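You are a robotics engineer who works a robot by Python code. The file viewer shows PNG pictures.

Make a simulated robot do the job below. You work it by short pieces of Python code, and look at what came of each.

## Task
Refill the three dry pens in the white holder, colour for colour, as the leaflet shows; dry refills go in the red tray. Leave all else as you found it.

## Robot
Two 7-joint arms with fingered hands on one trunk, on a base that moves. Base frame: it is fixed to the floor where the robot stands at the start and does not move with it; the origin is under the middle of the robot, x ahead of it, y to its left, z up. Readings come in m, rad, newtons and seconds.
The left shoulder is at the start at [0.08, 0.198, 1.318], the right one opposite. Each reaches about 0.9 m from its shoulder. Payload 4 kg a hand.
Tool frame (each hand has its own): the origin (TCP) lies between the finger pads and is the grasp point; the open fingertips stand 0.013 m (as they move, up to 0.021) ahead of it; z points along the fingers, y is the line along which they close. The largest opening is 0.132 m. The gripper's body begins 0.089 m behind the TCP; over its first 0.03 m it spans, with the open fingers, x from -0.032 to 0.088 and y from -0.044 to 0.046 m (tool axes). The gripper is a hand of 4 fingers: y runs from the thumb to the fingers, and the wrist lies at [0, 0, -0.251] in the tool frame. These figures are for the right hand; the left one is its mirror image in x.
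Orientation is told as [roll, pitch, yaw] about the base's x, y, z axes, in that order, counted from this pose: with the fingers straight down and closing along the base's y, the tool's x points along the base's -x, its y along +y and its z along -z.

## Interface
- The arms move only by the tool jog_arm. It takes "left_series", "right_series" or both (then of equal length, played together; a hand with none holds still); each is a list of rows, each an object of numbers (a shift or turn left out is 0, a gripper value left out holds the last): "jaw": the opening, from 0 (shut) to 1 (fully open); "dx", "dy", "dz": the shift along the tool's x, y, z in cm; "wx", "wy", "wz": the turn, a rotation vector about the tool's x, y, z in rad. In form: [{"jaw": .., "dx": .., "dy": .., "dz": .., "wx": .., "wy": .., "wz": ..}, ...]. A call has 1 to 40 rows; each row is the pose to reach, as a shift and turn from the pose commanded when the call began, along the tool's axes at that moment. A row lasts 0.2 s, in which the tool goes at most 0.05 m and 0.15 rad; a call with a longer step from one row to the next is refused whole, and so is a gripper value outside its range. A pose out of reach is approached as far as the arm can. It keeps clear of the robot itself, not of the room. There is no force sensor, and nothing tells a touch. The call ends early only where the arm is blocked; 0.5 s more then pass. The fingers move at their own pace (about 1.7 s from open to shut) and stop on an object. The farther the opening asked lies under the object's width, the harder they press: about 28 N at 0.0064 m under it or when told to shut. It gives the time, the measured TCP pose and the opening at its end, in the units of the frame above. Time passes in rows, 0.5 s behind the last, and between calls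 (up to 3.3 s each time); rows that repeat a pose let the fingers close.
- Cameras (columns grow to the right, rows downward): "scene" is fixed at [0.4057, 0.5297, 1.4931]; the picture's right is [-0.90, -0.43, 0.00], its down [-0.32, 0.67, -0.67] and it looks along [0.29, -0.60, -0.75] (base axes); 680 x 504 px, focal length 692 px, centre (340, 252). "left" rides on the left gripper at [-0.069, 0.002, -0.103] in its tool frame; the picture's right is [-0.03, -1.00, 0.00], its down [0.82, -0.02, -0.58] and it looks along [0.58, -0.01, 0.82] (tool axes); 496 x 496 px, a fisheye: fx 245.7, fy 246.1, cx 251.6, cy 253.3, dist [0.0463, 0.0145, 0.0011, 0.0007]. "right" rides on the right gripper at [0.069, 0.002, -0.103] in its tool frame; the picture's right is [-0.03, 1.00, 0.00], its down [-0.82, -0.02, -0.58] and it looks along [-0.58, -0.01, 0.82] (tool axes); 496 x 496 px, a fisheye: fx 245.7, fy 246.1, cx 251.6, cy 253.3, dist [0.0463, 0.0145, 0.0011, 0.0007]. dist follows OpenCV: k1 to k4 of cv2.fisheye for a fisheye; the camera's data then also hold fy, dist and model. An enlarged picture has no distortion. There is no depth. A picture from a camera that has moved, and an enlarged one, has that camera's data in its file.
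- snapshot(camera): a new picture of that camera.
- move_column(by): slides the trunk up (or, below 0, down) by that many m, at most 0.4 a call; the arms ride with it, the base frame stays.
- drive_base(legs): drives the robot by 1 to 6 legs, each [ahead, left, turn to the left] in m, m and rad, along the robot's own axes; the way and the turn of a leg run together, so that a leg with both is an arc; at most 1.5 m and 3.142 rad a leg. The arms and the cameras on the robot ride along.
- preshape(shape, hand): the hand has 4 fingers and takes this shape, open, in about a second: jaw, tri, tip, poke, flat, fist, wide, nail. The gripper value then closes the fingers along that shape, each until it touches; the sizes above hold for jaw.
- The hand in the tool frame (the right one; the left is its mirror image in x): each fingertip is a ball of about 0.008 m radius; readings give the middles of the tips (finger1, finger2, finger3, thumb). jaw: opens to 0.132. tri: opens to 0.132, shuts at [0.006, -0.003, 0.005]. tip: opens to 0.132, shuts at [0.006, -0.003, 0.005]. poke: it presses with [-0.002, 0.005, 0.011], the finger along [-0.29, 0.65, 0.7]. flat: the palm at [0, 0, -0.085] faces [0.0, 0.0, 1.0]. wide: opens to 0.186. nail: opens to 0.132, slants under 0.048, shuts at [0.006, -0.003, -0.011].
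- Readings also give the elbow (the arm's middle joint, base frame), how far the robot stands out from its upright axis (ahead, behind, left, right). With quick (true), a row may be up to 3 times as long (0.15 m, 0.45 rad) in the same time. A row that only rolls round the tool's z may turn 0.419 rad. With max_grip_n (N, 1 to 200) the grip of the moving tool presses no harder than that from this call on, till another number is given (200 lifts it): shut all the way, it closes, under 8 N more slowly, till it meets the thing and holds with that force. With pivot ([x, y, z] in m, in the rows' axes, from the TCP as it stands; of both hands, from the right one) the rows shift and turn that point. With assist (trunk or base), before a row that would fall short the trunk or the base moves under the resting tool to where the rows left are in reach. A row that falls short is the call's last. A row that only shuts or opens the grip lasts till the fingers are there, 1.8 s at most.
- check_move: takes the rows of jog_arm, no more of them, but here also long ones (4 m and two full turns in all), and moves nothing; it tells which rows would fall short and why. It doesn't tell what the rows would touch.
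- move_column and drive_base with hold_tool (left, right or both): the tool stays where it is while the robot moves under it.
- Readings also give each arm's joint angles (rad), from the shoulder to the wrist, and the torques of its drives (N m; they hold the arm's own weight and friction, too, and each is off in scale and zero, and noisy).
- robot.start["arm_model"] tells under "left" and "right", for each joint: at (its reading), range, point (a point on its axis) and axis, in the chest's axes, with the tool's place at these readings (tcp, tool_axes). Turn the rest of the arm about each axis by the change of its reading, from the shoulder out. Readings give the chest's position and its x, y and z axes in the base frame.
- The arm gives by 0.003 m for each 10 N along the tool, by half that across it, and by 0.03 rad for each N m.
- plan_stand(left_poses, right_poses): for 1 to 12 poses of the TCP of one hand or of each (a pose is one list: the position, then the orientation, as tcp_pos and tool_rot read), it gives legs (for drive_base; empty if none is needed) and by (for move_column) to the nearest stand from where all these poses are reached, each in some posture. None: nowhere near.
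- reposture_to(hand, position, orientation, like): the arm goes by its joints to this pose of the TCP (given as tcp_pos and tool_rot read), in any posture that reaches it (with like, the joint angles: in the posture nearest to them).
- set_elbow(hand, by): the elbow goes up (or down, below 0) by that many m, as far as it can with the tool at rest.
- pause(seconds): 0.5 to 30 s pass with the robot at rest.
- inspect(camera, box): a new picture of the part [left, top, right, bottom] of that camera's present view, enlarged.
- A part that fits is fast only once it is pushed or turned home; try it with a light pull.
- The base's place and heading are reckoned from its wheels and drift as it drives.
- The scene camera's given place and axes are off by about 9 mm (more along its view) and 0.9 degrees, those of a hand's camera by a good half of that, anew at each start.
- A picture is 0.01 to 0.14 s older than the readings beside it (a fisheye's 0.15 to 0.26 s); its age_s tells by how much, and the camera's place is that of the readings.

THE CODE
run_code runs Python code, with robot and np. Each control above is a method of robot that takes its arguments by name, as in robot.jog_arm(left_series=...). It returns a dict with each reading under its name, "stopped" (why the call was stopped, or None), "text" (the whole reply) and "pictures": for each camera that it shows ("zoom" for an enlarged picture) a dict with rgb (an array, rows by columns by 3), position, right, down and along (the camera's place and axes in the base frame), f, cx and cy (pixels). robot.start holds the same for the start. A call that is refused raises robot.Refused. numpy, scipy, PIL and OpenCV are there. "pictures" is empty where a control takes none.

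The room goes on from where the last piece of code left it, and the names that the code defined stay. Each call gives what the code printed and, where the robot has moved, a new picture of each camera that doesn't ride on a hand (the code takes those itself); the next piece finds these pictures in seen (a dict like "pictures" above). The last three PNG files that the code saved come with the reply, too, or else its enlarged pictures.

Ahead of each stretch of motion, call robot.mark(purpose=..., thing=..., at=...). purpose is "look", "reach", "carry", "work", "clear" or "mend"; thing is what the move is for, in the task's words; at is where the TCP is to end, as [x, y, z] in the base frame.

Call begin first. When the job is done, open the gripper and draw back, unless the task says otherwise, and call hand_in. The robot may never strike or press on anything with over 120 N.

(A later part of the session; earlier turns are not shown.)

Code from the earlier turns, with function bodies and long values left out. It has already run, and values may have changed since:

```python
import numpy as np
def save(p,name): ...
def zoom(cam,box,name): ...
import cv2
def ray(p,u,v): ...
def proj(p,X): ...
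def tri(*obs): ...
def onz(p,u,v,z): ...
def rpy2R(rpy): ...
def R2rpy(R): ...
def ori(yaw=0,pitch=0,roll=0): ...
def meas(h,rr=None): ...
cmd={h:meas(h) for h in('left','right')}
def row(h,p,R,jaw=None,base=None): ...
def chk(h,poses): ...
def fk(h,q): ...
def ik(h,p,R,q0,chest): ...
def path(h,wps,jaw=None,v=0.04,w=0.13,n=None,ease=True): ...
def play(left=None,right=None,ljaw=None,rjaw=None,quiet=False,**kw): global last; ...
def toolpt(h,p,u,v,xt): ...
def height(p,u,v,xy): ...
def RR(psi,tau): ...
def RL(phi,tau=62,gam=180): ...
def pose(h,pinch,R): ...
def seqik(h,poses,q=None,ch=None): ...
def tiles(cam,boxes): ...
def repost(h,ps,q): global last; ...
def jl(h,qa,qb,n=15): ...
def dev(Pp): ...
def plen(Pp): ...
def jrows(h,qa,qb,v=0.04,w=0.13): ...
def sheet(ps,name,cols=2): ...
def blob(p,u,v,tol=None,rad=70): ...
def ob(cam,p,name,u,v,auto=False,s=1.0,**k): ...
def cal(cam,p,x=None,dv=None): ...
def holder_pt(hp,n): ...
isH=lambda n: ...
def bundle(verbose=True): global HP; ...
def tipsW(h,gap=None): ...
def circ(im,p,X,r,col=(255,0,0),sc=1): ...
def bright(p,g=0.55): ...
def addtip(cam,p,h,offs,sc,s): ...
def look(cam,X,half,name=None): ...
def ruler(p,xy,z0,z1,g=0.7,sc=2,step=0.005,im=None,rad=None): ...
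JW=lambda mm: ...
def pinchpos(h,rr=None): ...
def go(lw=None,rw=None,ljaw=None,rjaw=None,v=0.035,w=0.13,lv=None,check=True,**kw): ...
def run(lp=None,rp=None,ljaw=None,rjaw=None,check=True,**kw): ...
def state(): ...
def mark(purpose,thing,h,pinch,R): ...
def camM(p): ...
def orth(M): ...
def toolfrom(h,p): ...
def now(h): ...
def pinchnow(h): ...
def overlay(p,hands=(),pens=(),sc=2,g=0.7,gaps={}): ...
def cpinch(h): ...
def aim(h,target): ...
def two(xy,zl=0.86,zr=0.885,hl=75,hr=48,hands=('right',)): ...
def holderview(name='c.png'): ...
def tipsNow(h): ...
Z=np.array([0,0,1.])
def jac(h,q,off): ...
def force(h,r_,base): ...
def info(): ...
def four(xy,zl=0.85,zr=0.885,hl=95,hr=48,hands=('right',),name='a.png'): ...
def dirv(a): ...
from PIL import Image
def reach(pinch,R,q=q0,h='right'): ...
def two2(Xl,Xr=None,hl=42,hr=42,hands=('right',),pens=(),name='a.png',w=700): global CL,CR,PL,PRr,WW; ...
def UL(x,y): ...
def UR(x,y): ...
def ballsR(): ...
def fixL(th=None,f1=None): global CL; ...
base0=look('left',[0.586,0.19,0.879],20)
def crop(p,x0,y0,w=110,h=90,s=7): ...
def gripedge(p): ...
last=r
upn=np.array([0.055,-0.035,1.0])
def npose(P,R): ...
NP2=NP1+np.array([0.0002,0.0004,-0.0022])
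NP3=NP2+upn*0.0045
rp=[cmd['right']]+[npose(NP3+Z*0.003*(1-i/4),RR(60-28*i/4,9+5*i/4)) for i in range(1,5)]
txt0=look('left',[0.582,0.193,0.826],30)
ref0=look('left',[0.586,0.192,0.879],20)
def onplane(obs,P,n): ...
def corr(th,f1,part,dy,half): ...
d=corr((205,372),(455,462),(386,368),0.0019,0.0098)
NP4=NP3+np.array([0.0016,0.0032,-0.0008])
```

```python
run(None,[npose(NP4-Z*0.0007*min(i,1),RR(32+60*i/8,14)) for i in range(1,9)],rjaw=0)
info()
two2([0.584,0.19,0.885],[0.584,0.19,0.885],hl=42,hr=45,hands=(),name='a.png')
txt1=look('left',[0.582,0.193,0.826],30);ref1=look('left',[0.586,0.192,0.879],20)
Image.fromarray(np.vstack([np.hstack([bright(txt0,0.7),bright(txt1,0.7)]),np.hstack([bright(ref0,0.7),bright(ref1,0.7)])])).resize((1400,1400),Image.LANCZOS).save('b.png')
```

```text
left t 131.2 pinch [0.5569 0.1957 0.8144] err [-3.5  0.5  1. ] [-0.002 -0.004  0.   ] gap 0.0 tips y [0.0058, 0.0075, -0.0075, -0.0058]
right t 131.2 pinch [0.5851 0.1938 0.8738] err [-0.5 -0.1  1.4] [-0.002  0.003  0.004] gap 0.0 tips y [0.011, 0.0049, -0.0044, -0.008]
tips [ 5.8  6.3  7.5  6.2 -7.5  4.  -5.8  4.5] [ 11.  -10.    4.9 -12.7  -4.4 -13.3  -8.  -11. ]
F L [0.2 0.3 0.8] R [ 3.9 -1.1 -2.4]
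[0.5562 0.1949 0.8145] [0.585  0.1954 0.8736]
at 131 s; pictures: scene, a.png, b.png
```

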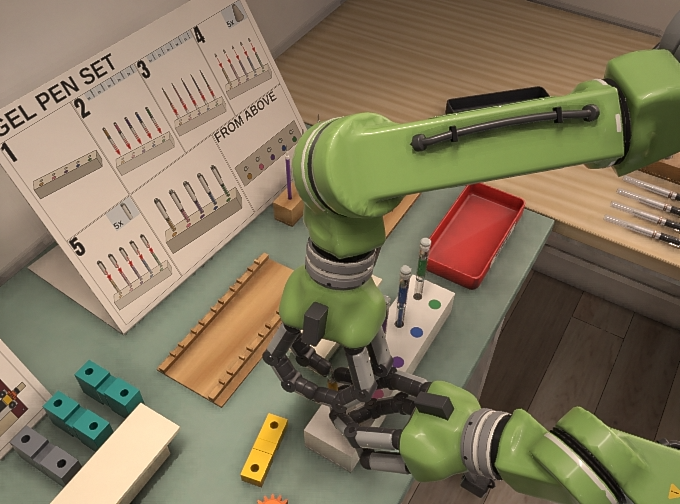

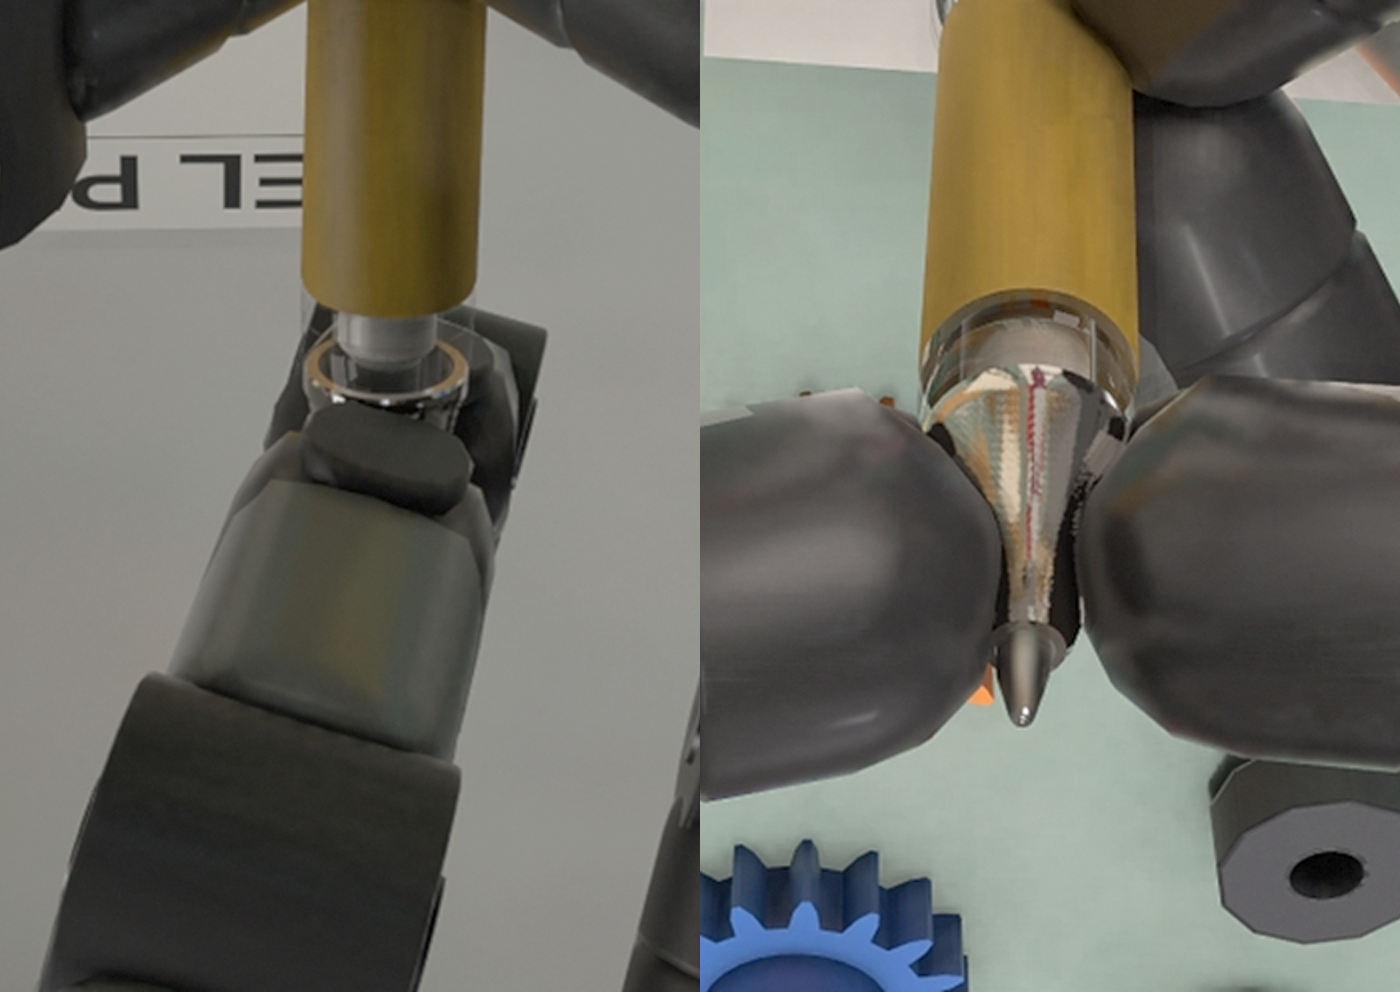

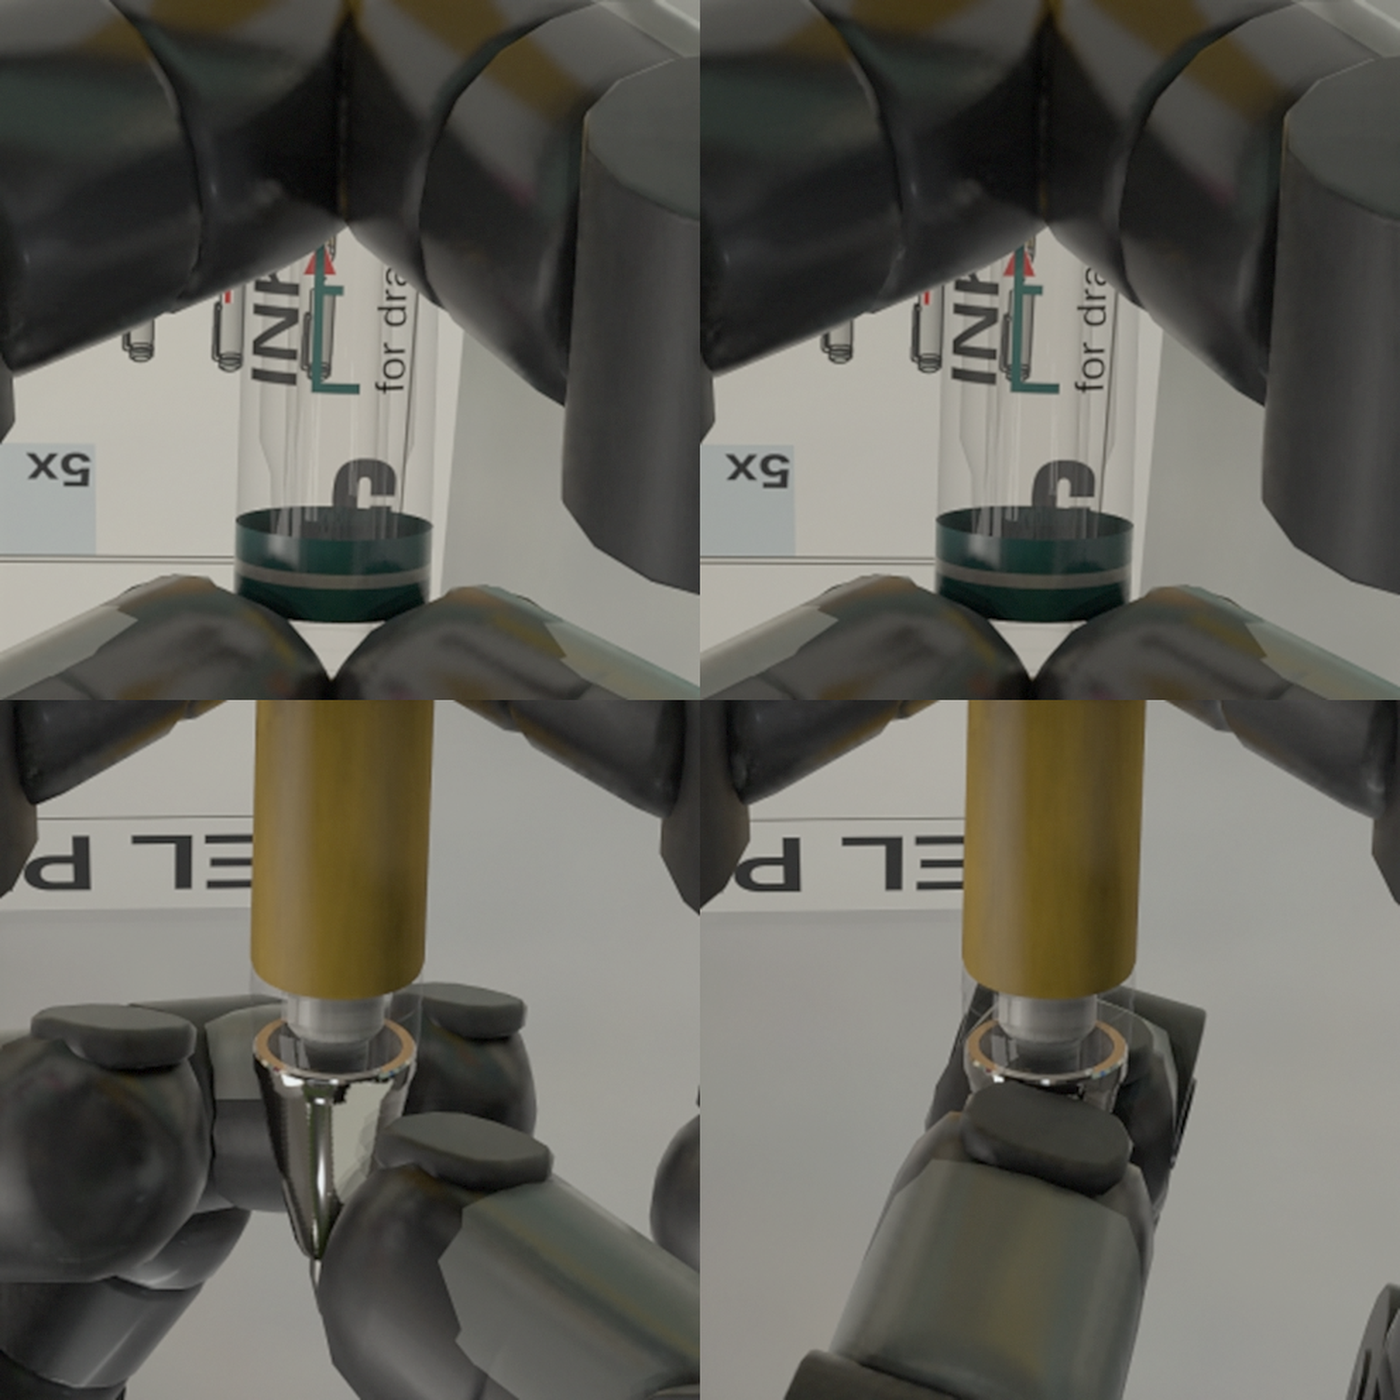

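```python
def cmpcone(ps,name='cmp.png'):
    outs=[]
    for p in ps:
        xc,ye,w=gripedge(p)
        M=np.array([[6,0,-6*(xc-70)],[0,6,-6*(ye-15)]],float)
        o=cv2.warpAffine(bright(p,0.6),M,(840,500),flags=cv2.INTER_CUBIC)
        for y in range(90,500,50): cv2.line(o,(0,y),(60,y),(255,0,0),1);cv2.line(o,(780,y),(840,y),(255,0,0),1)
        outs.append(o)
        im=p['rgb'].astype(float);yel=(im[...,0]-im[...,2]);res=[]
        for a,b in((-60,-36),(34,58)):
            sub=yel[int(ye)+8:int(ye)+56,int(xc)+a:int(xc)+b].clip(14,None)-14
            yy,xx=np.mgrid[:sub.shape[0],:sub.shape[1]]
            res.append(round((sub*yy).sum()/sub.sum()+int(ye)+8-ye,2))
        print(res,np.mean(res))
    Image.fromarray(np.vstack(outs)).save(name)
cmpcone([base0,ref0,ref1])
```

```text
[np.float64(33.1), np.float64(33.17)] 33.135000000000005
[np.float64(33.03), np.float64(34.01)] 33.519999999999996
[np.float64(34.56), np.float64(34.96)] 34.760000000000005
at 131 s; pictures: cmp.png
```

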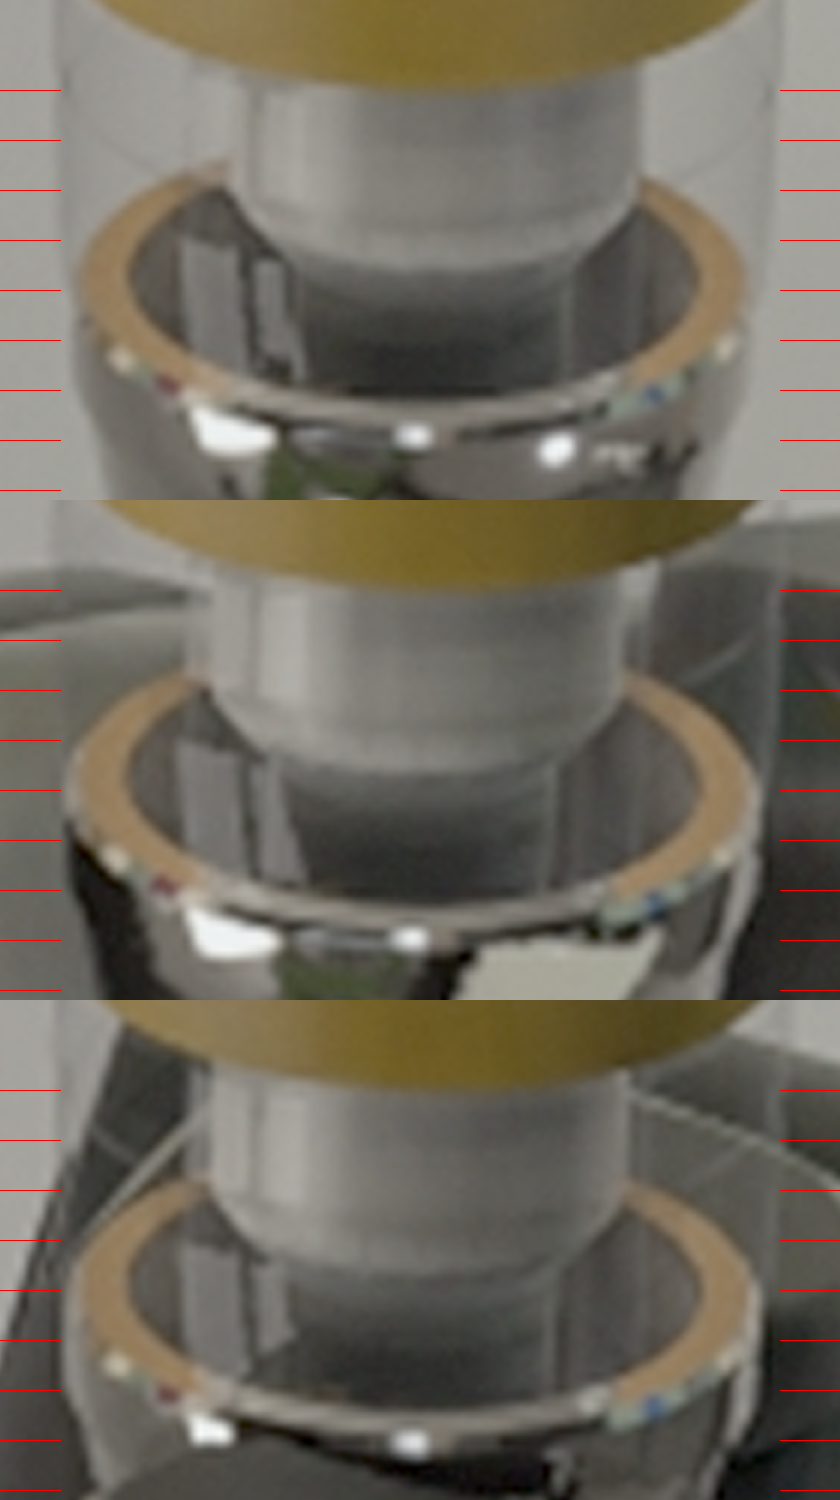

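```python
from scipy import ndimage as ndi
from scipy.optimize import minimize
def chan(p):
    im=p['rgb'].astype(float);return ndi.gaussian_filter((im[...,0]-im[...,2])/(im.sum(2)/3+10),0.7)
def reg(pa,pb,boxes):
    xa,ya,_=gripedge(pa);xb,yb,_=gripedge(pb);A=chan(pa);B=chan(pb)
    pts=np.vstack([np.mgrid[y0:y1,x0:x1].reshape(2,-1).T for x0,y0,x1,y1 in boxes]).astype(float)
    va=ndi.map_coordinates(A,(pts+[ya,xa]).T,order=3)
    def f(d):
        vb=ndi.map_coordinates(B,(pts+[yb,xb]+d).T,order=3)
        return -np.corrcoef(va,vb)[0,1]
    s=minimize(f,[0,0],method='Nelder-Mead',options=dict(initial_simplex=[[0,0],[1,0],[0,1]],xatol=0.01))
    return s.x.round(2),round(-s.fun,3)
ringb=[(-54,14,-36,50),(36,14,52,50)];gripb=[(-50,-16,50,6)]
for nm,a,b in[('base0->ref0',base0,ref0),('ref0->ref1',ref0,ref1)]:
    r1=reg(a,b,ringb);r2=reg(a,b,gripb);print(nm,r1,r2,'rise mm',(r1[0][0]-r2[0][0])/11.3/0.92)
```

```text
base0->ref0 (array([-0.03, -0.14]), np.float64(0.937)) (array([0.02, 1.25]), np.float64(0.995)) rise mm -0.004809542131589072
ref0->ref1 (array([1.09, 0.27]), np.float64(0.983)) (array([ 0.21, -0.07]), np.float64(0.995)) rise mm 0.08464794151596768
at 131 s; pictures: none, as the robot has not moved
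```

```python
def swingback(NP,a,b,tau=14,n=7):
    robot.mark(purpose='reach',thing='pen cone: grip anew to turn on',at=list(map(float,npose(NP,RR(b,tau))[0])))
    rp=[cmd['right']]+[npose(NP,RR(a+(b-a)*i/n,tau)) for i in range(1,n+1)]
    run(None,rp,rjaw=JW(13))
swingback(NP4,92,28,n=8)
two2([0.584,0.19,0.885],[0.584,0.19,0.885],hl=42,hr=45,hands=(),name='a.png')
ref2=look('left',[0.586,0.192,0.879],20)
def rise(a,b):
    r1=reg(a,b,ringb);r2=reg(a,b,gripb);print(r1,r2,'rise mm',round((r1[0][0]-r2[0][0])/11.3/0.92,3))
rise(ref0,ref2)
```

```text
left t 134.3 pinch [0.5569 0.1959 0.8145] err [-3.5  0.7  1. ] [-0.002 -0.002  0.001] gap 0.0 tips y [0.0058, 0.0067, -0.0075, -0.0058]
right t 134.3 pinch [0.5875 0.1935 0.8716] err [ 0.3  0.4 -1.5] [ 0.002  0.001 -0.005] gap 0.0125 tips y [0.0154, 0.0142, -0.0145, -0.0132]
(array([1.55, 0.74]), np.float64(0.993)) (array([0.08, 0.31]), np.float64(0.997)) rise mm 0.141
at 134 s; pictures: scene, a.png
```

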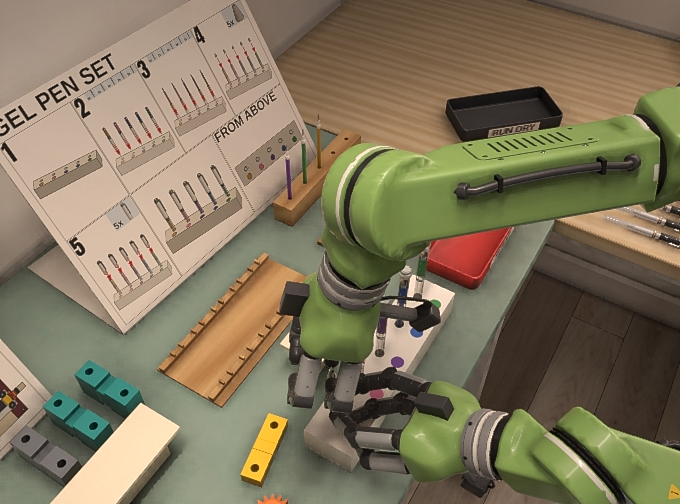

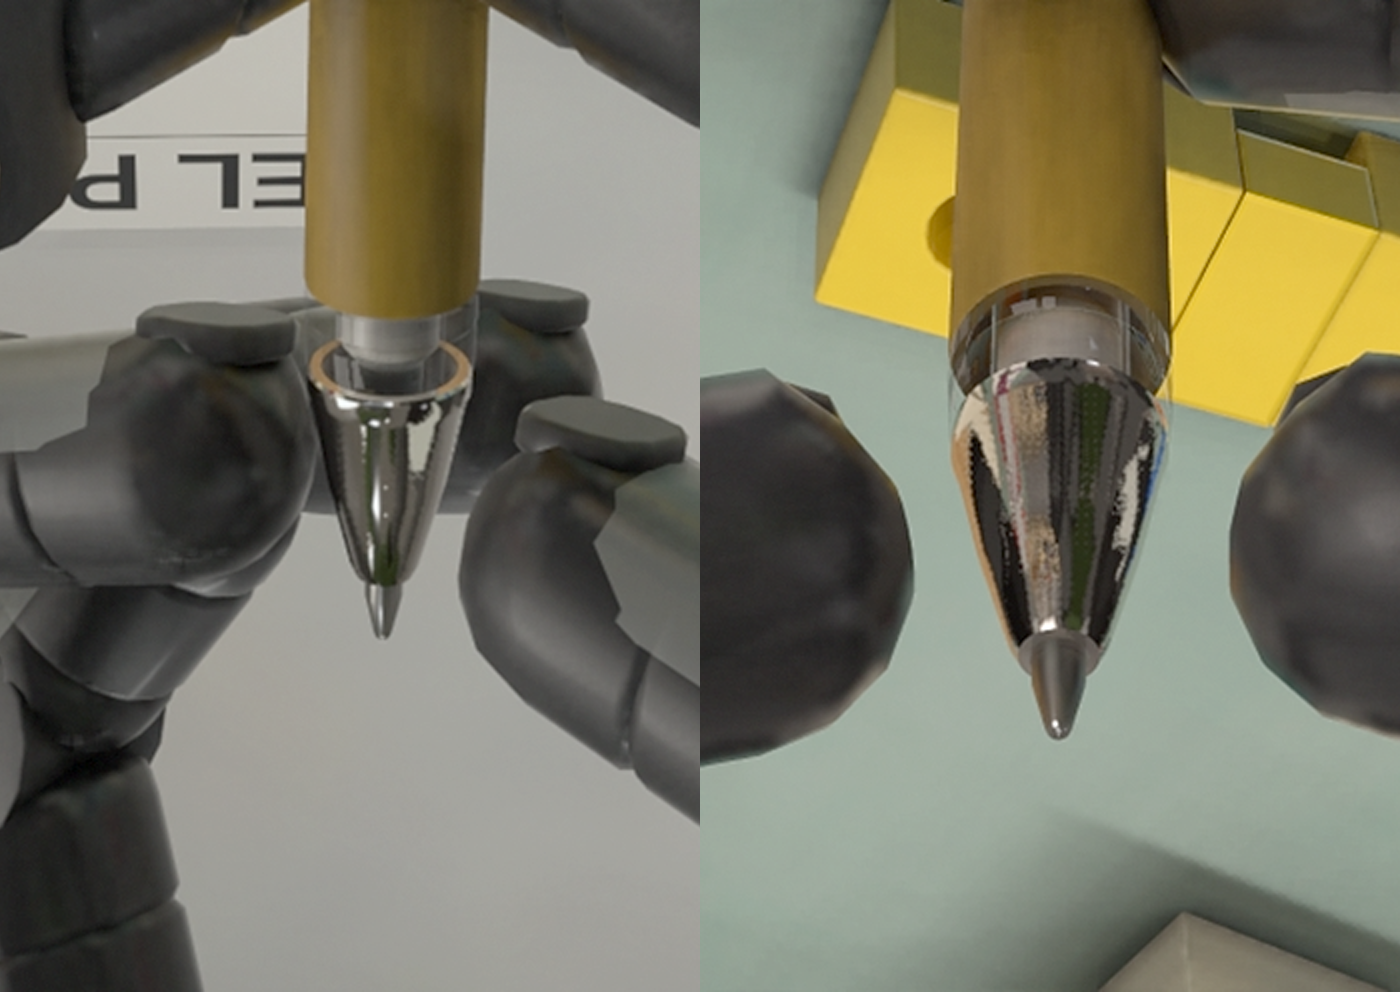

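```python
NP5=NP4+np.array([0.0002,-0.0005,0.0015])
robot.mark(purpose='work',thing='orange pen cone: unscrew',at=list(map(float,npose(NP5,RR(92,14))[0])))
rp=[npose(NP5,RR(28,14))]*2+[npose(NP5,RR(28+64*i/8,14)) for i in range(1,9)]+[npose(NP5,RR(92,14))]
run(None,rp,rjaw=[JW(13)]+[0]*9+[JW(13)],max_grip_n=8)
info()
two2([0.584,0.19,0.885],[0.584,0.19,0.885],hl=42,hr=45,hands=(),name='a.png')
ref3=look('left',[0.586,0.192,0.879],20);rise(ref0,ref3)
```

```text
left t 137.8 pinch [0.5569 0.1957 0.8145] err [-3.5  0.5  1. ] [-0.002 -0.002 -0.001] gap 0.0 tips y [0.0058, 0.0067, -0.0075, -0.0058]
right t 137.8 pinch [0.5862 0.1927 0.8745] err [ 0.5 -0.7 -0.1] [-0.003  0.004 -0.001] gap 0.0116 tips y [0.0148, 0.0129, -0.013, -0.0132]
tips [ 5.8  6.3  6.7  5.8 -7.5  4.  -5.8  4.5] [ 14.8  -9.9  12.9 -12.1 -13.  -11.1 -13.2 -12.1]
F L [ 4.8 -0.1 -1.8] R [-0.6  0.2  1.4]
[0.5562 0.1949 0.8145] [0.5875 0.1943 0.8744]
(array([ 3.16, -0.01]), np.float64(0.987)) (array([ 0.07, -0.06]), np.float64(0.991)) rise mm 0.297
at 138 s; pictures: scene, a.png
```

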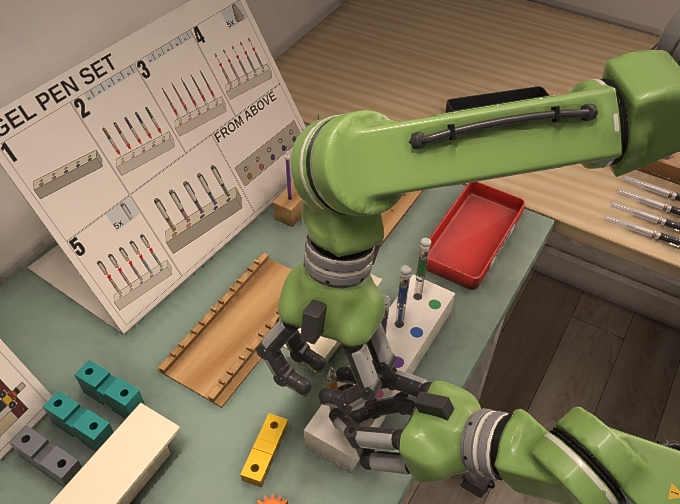

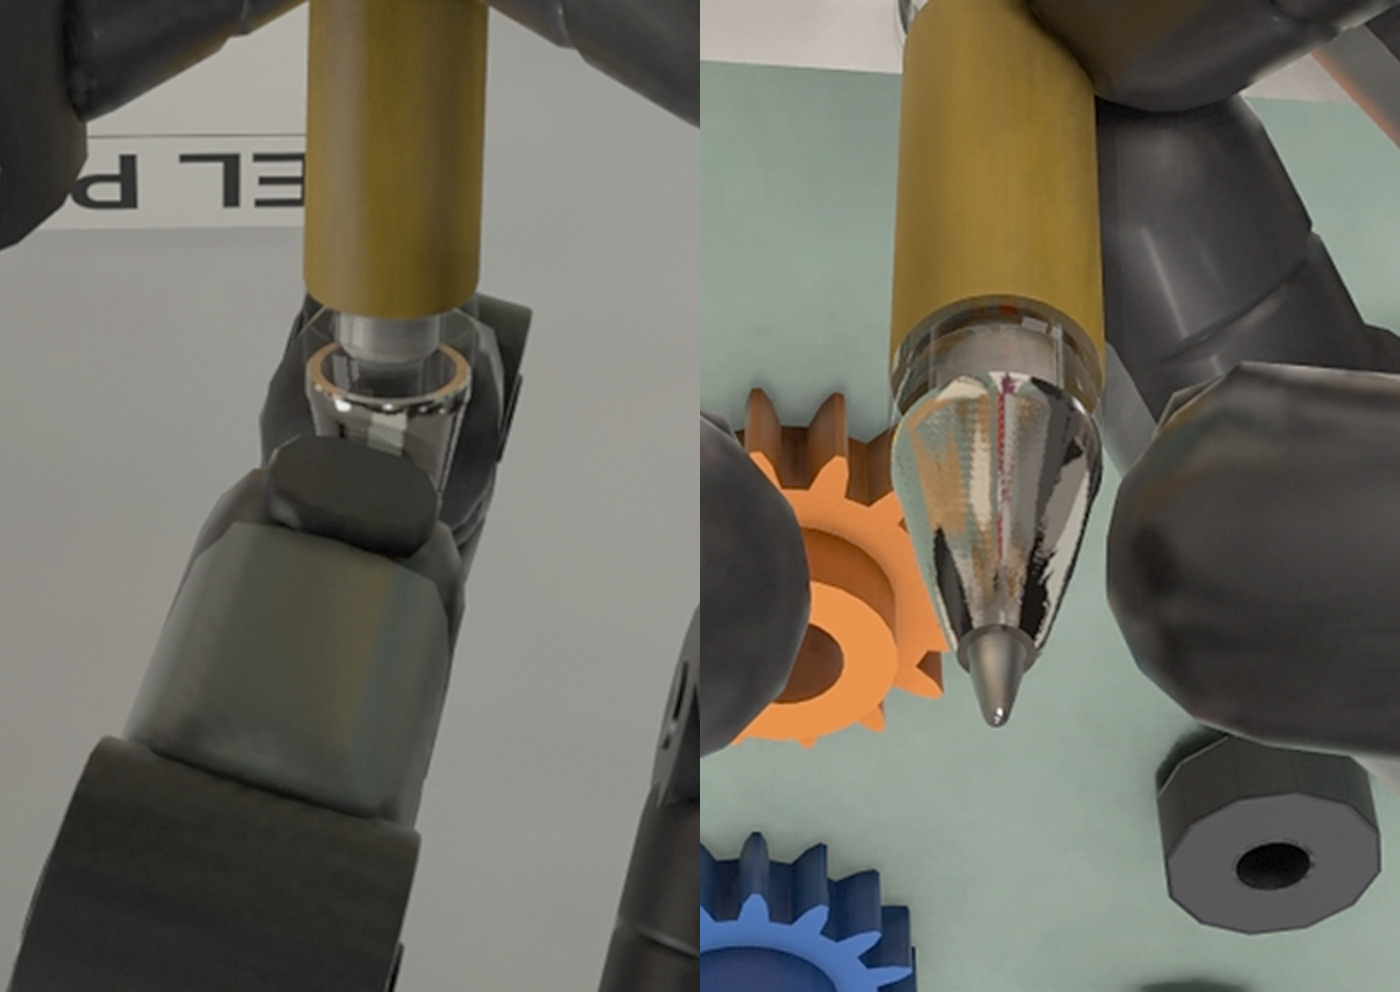

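```python
def rolloop(C,psi,tau,off,sense=1,loops=1,A=0.0095,a0=0.001,pf=npose,dz=0.0):
    """sense +1: cone turns anticlockwise"""
    R=RR(psi,tau);d=dirv(psi)[:3] if len(dirv(psi))==3 else np.r_[dirv(psi),0];y=R[:,1]
    P=lambda a,b,k=0:pf(C+d*(a0+a*sense)+y*b+Z*dz*k,R)
    rows=[P(A,0)]
    for k in range(loops):
        rows+=[P(A,-off,k),P(0.3*A,-off,k),P(-0.4*A,-off,k),P(-A,-off,k),P(-A,off,k+.5),P(-0.3*A,off,k+.5),P(0.4*A,off,k+.5),P(A,off,k+.5)]
    rows+=[P(A,0,loops),pf(C+Z*dz*loops,R)]
    return rows
NC=NP5+np.array([-0.0015,0.0008,0.0016])
robot.mark(purpose='work',thing='orange pen cone: roll it off its thread',at=list(map(float,npose(NC,RR(88,14))[0])))
run(None,rolloop(NC,88,14,0.0055),rjaw=JW(13))
info()
two2([0.584,0.19,0.885],[0.584,0.19,0.885],hl=42,hr=45,hands=(),name='a.png')
ref4=look('left',[0.586,0.192,0.879],20);cmpcone([ref0,ref4])
```

```text
left t 140.7 pinch [0.5569 0.1959 0.8144] err [-3.5  0.7  1. ] [-0.002 -0.004  0.001] gap 0.0 tips y [0.0058, 0.0067, -0.0075, -0.0058]
right t 140.7 pinch [0.5854 0.193  0.8762] err [ 0.9 -1.2  0. ] [-0.001 -0.001  0.003] gap 0.0128 tips y [0.0152, 0.0133, -0.0145, -0.0151]
tips [ 5.8  6.3  6.7  5.8 -7.5  4.  -5.8  4.5] [ 15.2 -11.3  13.3 -11.5 -14.5 -11.9 -15.1  -9.6]
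F L [ 5.  -0.3 -2.4] R [-0.7  0.3  1.2]
[0.5562 0.1951 0.8145] [0.5856 0.1955 0.8755]
[np.float64(33.03), np.float64(34.01)] 33.519999999999996
[np.float64(36.65), np.float64(37.6)] 37.125
at 141 s; pictures: scene, a.png, cmp.png
```

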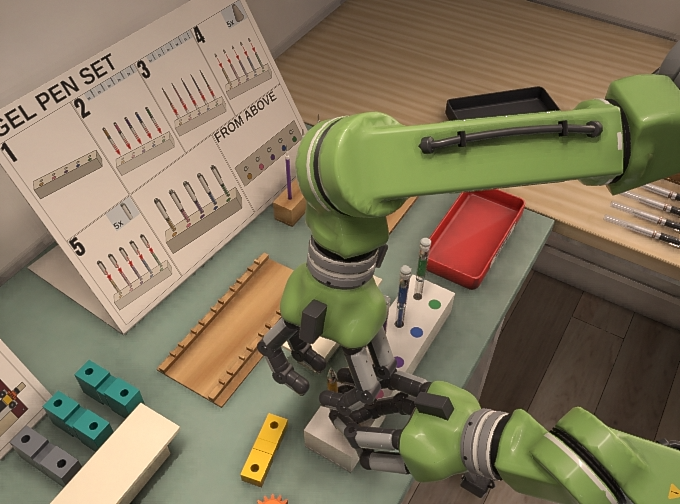

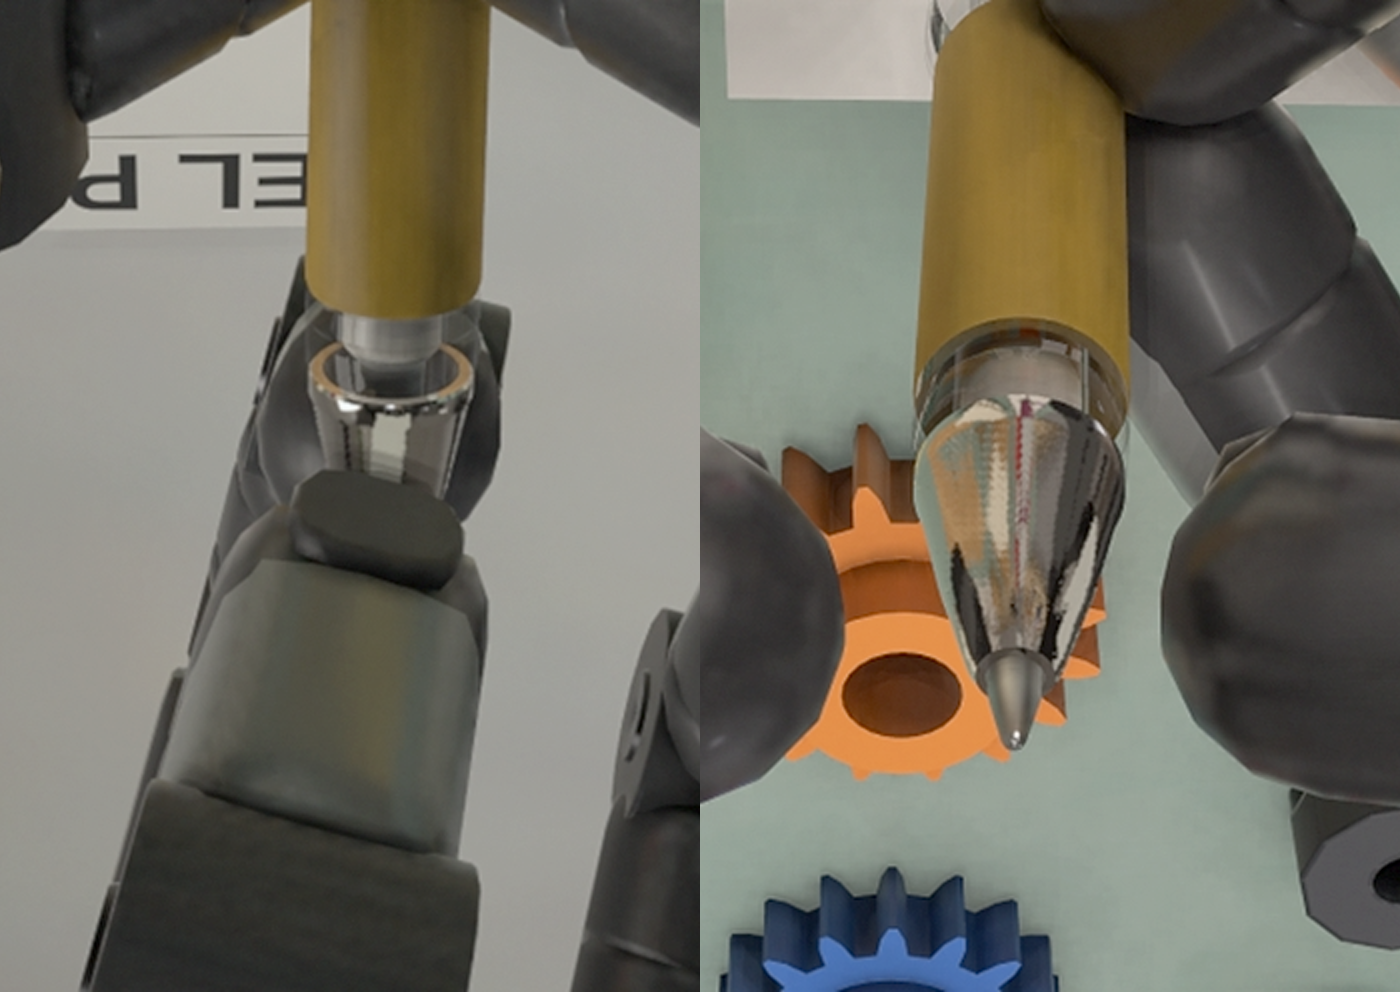

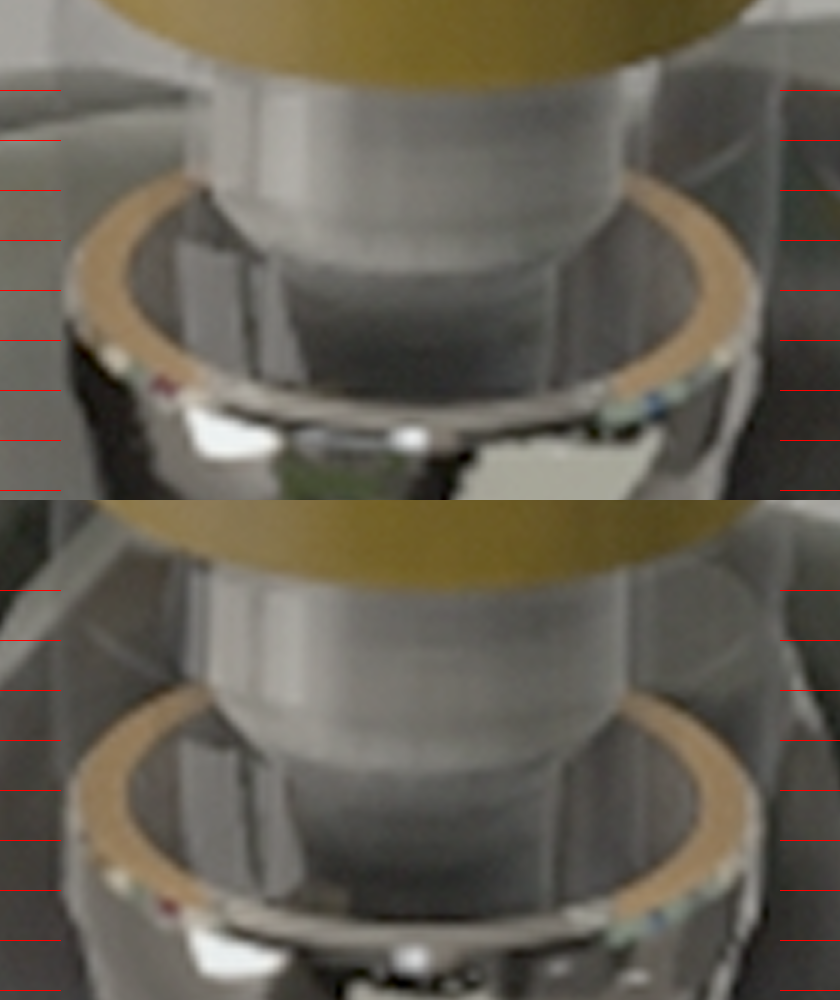

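```python
def rolloop2(C,psi,tau,off,sense=1,loops=1,A=0.0045,dz=0.0,pf=npose):
    R=RR(psi,tau);d=np.array([np.cos(np.radians(psi)),np.sin(np.radians(psi)),0]);y=R[:,1]
    P=lambda a,b,k=0:pf(C+d*a*sense+y*b+Z*dz*k,R)
    rows=[P(A,0)]
    for k in range(loops):
        rows+=[P(A,-off,k),P(0,-off,k),P(-A,-off,k),P(-A,0,k),P(-A,off,k+.5),P(0,off,k+.5),P(A,off,k+.5),P(A,0,k+1)]
    return rows+[pf(C+Z*dz*loops,R)]
NC=NC+np.array([-0.0008,0.0,0.0])
robot.mark(purpose='work',thing='orange pen cone: roll it off its thread',at=list(map(float,npose(NC,RR(88,14))[0])))
run(None,rolloop2(NC,88,14,0.008),rjaw=JW(13))
info()
two2([0.584,0.19,0.885],[0.584,0.19,0.885],hl=42,hr=45,hands=(),name='a.png')
ref5=look('left',[0.586,0.192,0.879],20);cmpcone([ref0,ref5])
```

```text
left t 143.1 pinch [0.557  0.1957 0.8145] err [-3.4  0.5  1. ] [-0.001 -0.002  0.   ] gap 0.0 tips y [0.0058, 0.0067, -0.0082, -0.0058]
right t 143.1 pinch [0.5837 0.1926 0.8767] err [ 0.  -1.7  0.5] [ 0.001 -0.     0.003] gap 0.0134 tips y [0.0152, 0.0133, -0.0145, -0.0145]
tips [ 5.8  6.3  6.7  5.8 -8.2  5.5 -5.8  4.5] [ 15.2 -11.3  13.3 -11.5 -14.5 -11.9 -14.5 -11.1]
F L [ 5.1 -0.4 -2.6] R [0.1 0.7 0.4]
[0.5563 0.195  0.8145] [0.5844 0.1939 0.8753]
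[np.float64(33.03), np.float64(34.01)] 33.519999999999996
[np.float64(37.31), np.float64(37.39)] 37.35
at 143 s; pictures: scene, a.png, cmp.png
```

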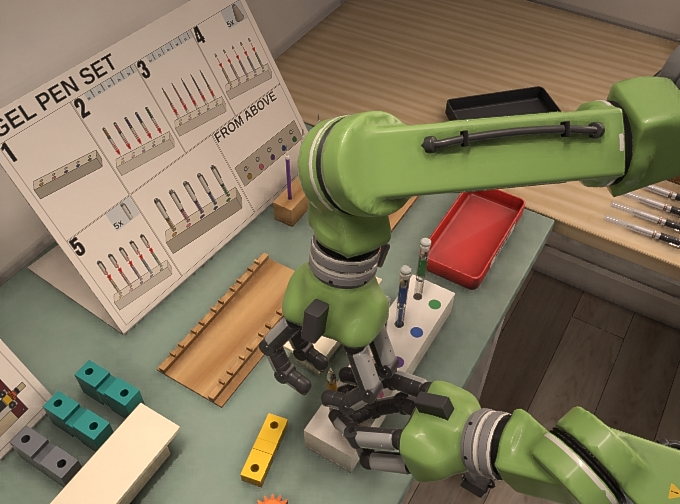

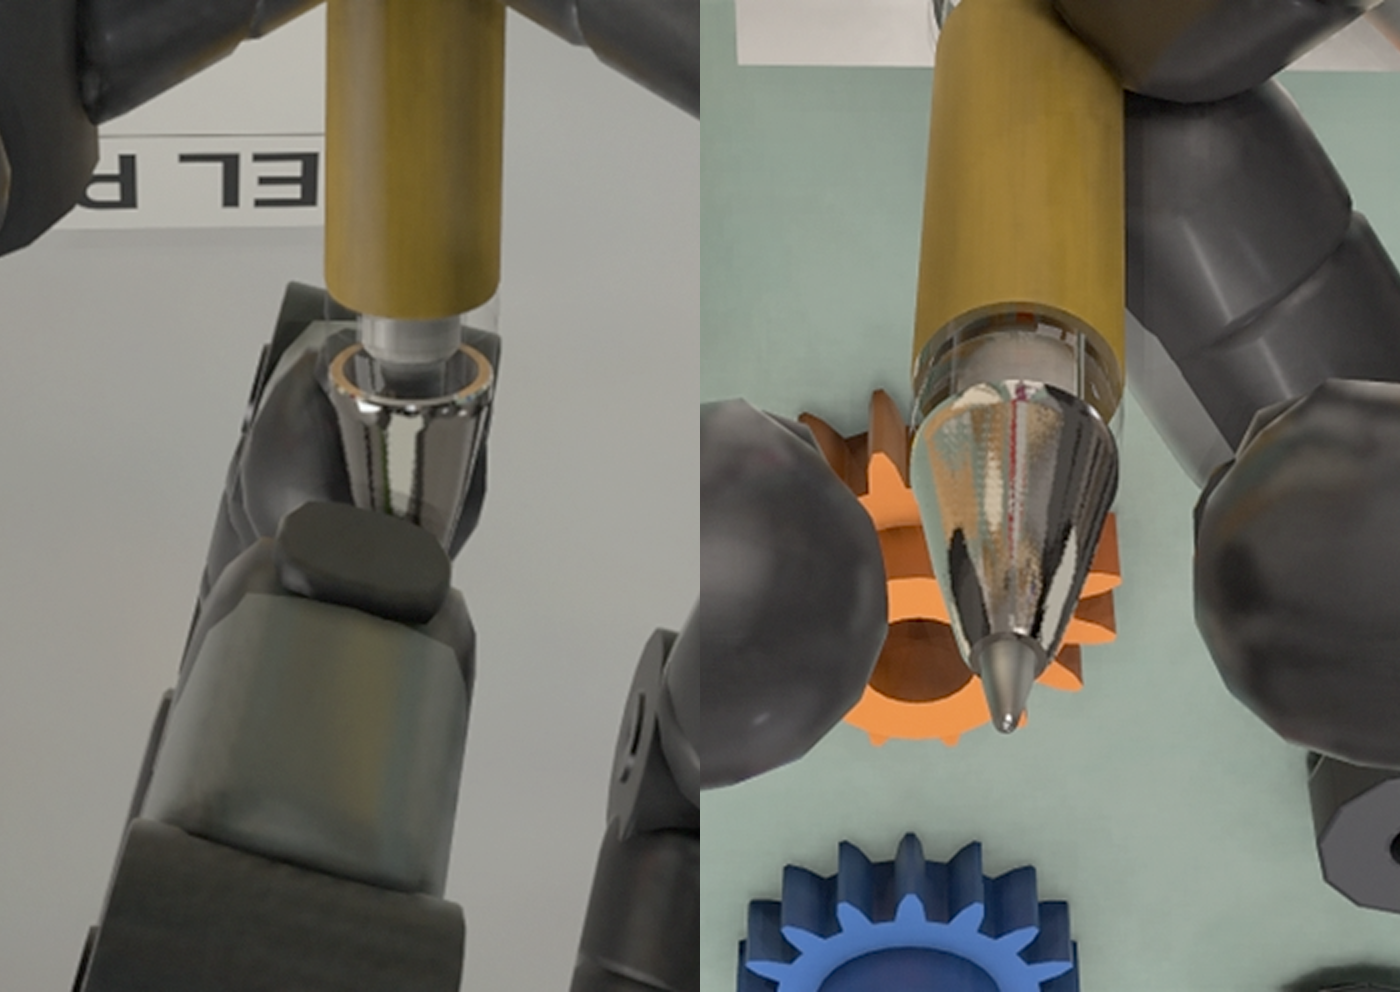

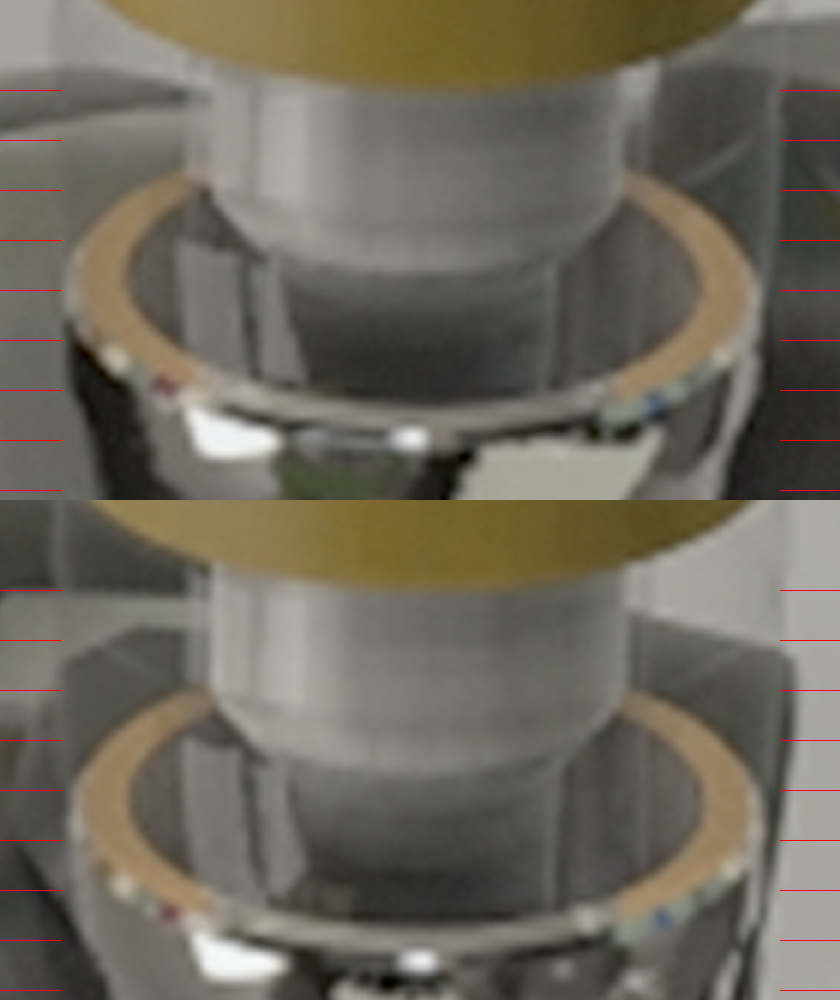

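```python
NP6=NP5+np.array([-0.0003,0.0022,0.0003])
swingback(NP6,88,26,n=8)
two2([0.584,0.19,0.885],[0.584,0.19,0.885],hl=42,hr=45,hands=(),name='a.png')
```

```text
left t 145.2 pinch [0.557  0.1959 0.8144] err [-3.4  0.7  1. ] [-0.002 -0.004  0.001] gap 0.0 tips y [0.0058, 0.0067, -0.0082, -0.0058]
right t 145.2 pinch [0.5869 0.1951 0.8754] err [-0.3  0.6  0.5] [0.001 0.003 0.003] gap 0.0134 tips y [0.0152, 0.0133, -0.0145, -0.0145]
at 145 s; pictures: scene, a.png
```

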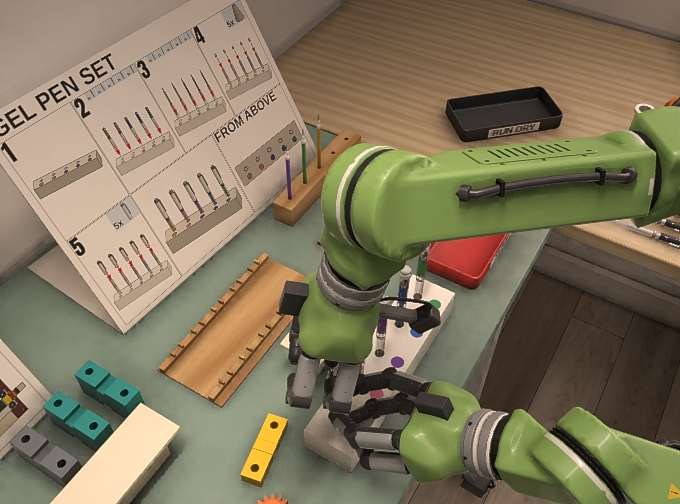

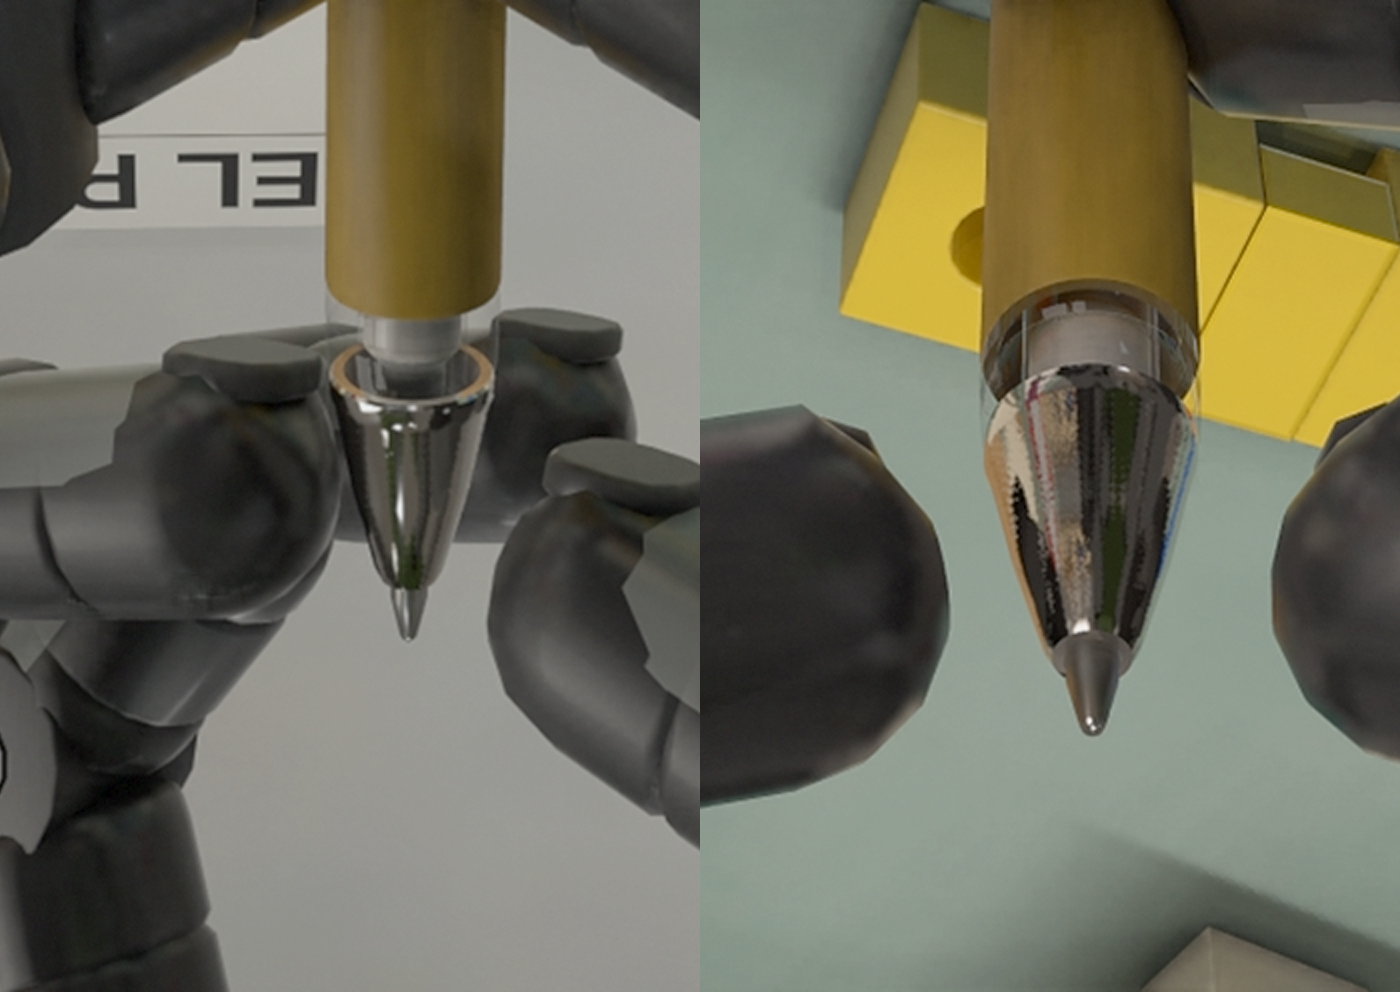

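```python
NP7=NP6+np.array([0.0002,-0.0008,-0.0008])
robot.mark(purpose='work',thing='orange pen cone: unscrew',at=list(map(float,npose(NP7+Z*0.003,RR(94,14))[0])))
rp=[npose(NP7,RR(26,14))]*2+[npose(NP7,RR(26+68*i/8,14)) for i in range(1,9)]+[npose(NP7+Z*0.003,RR(94,14))]
run(None,rp,rjaw=[JW(13),0],max_grip_n=8)
info()
two2([0.584,0.19,0.885],[0.584,0.19,0.885],hl=42,hr=45,hands=(),name='a.png')
ref6=look('left',[0.586,0.192,0.879],20);cmpcone([ref0,ref6])
```

```text
left t 148.1 pinch [0.5571 0.1955 0.8145] err [-3.4  0.3  1.1] [-0.001 -0.005 -0.001] gap 0.0 tips y [0.0058, 0.0067, -0.0065, -0.0058]
right t 148.1 pinch [0.5856 0.1963 0.8747] err [-0.   1.5 -2.4] [-0.002  0.001 -0.003] gap 0.0006 tips y [0.0093, 0.0059, -0.0057, -0.0082]
tips [ 5.8  6.3  6.7  5.8 -6.5  5.2 -5.8  4.5] [  9.3 -11.4   5.9 -12.   -5.7 -11.8  -8.2 -10.7]
F L [ 5.4  1.  -2.7] R [ 2.1 -1.7  1.2]
[0.5563 0.1947 0.8146] [0.5857 0.1958 0.8754]
[np.float64(33.03), np.float64(34.01)] 33.519999999999996
[np.float64(38.19), np.float64(38.92)] 38.555
at 148 s; pictures: scene, a.png, cmp.png
```

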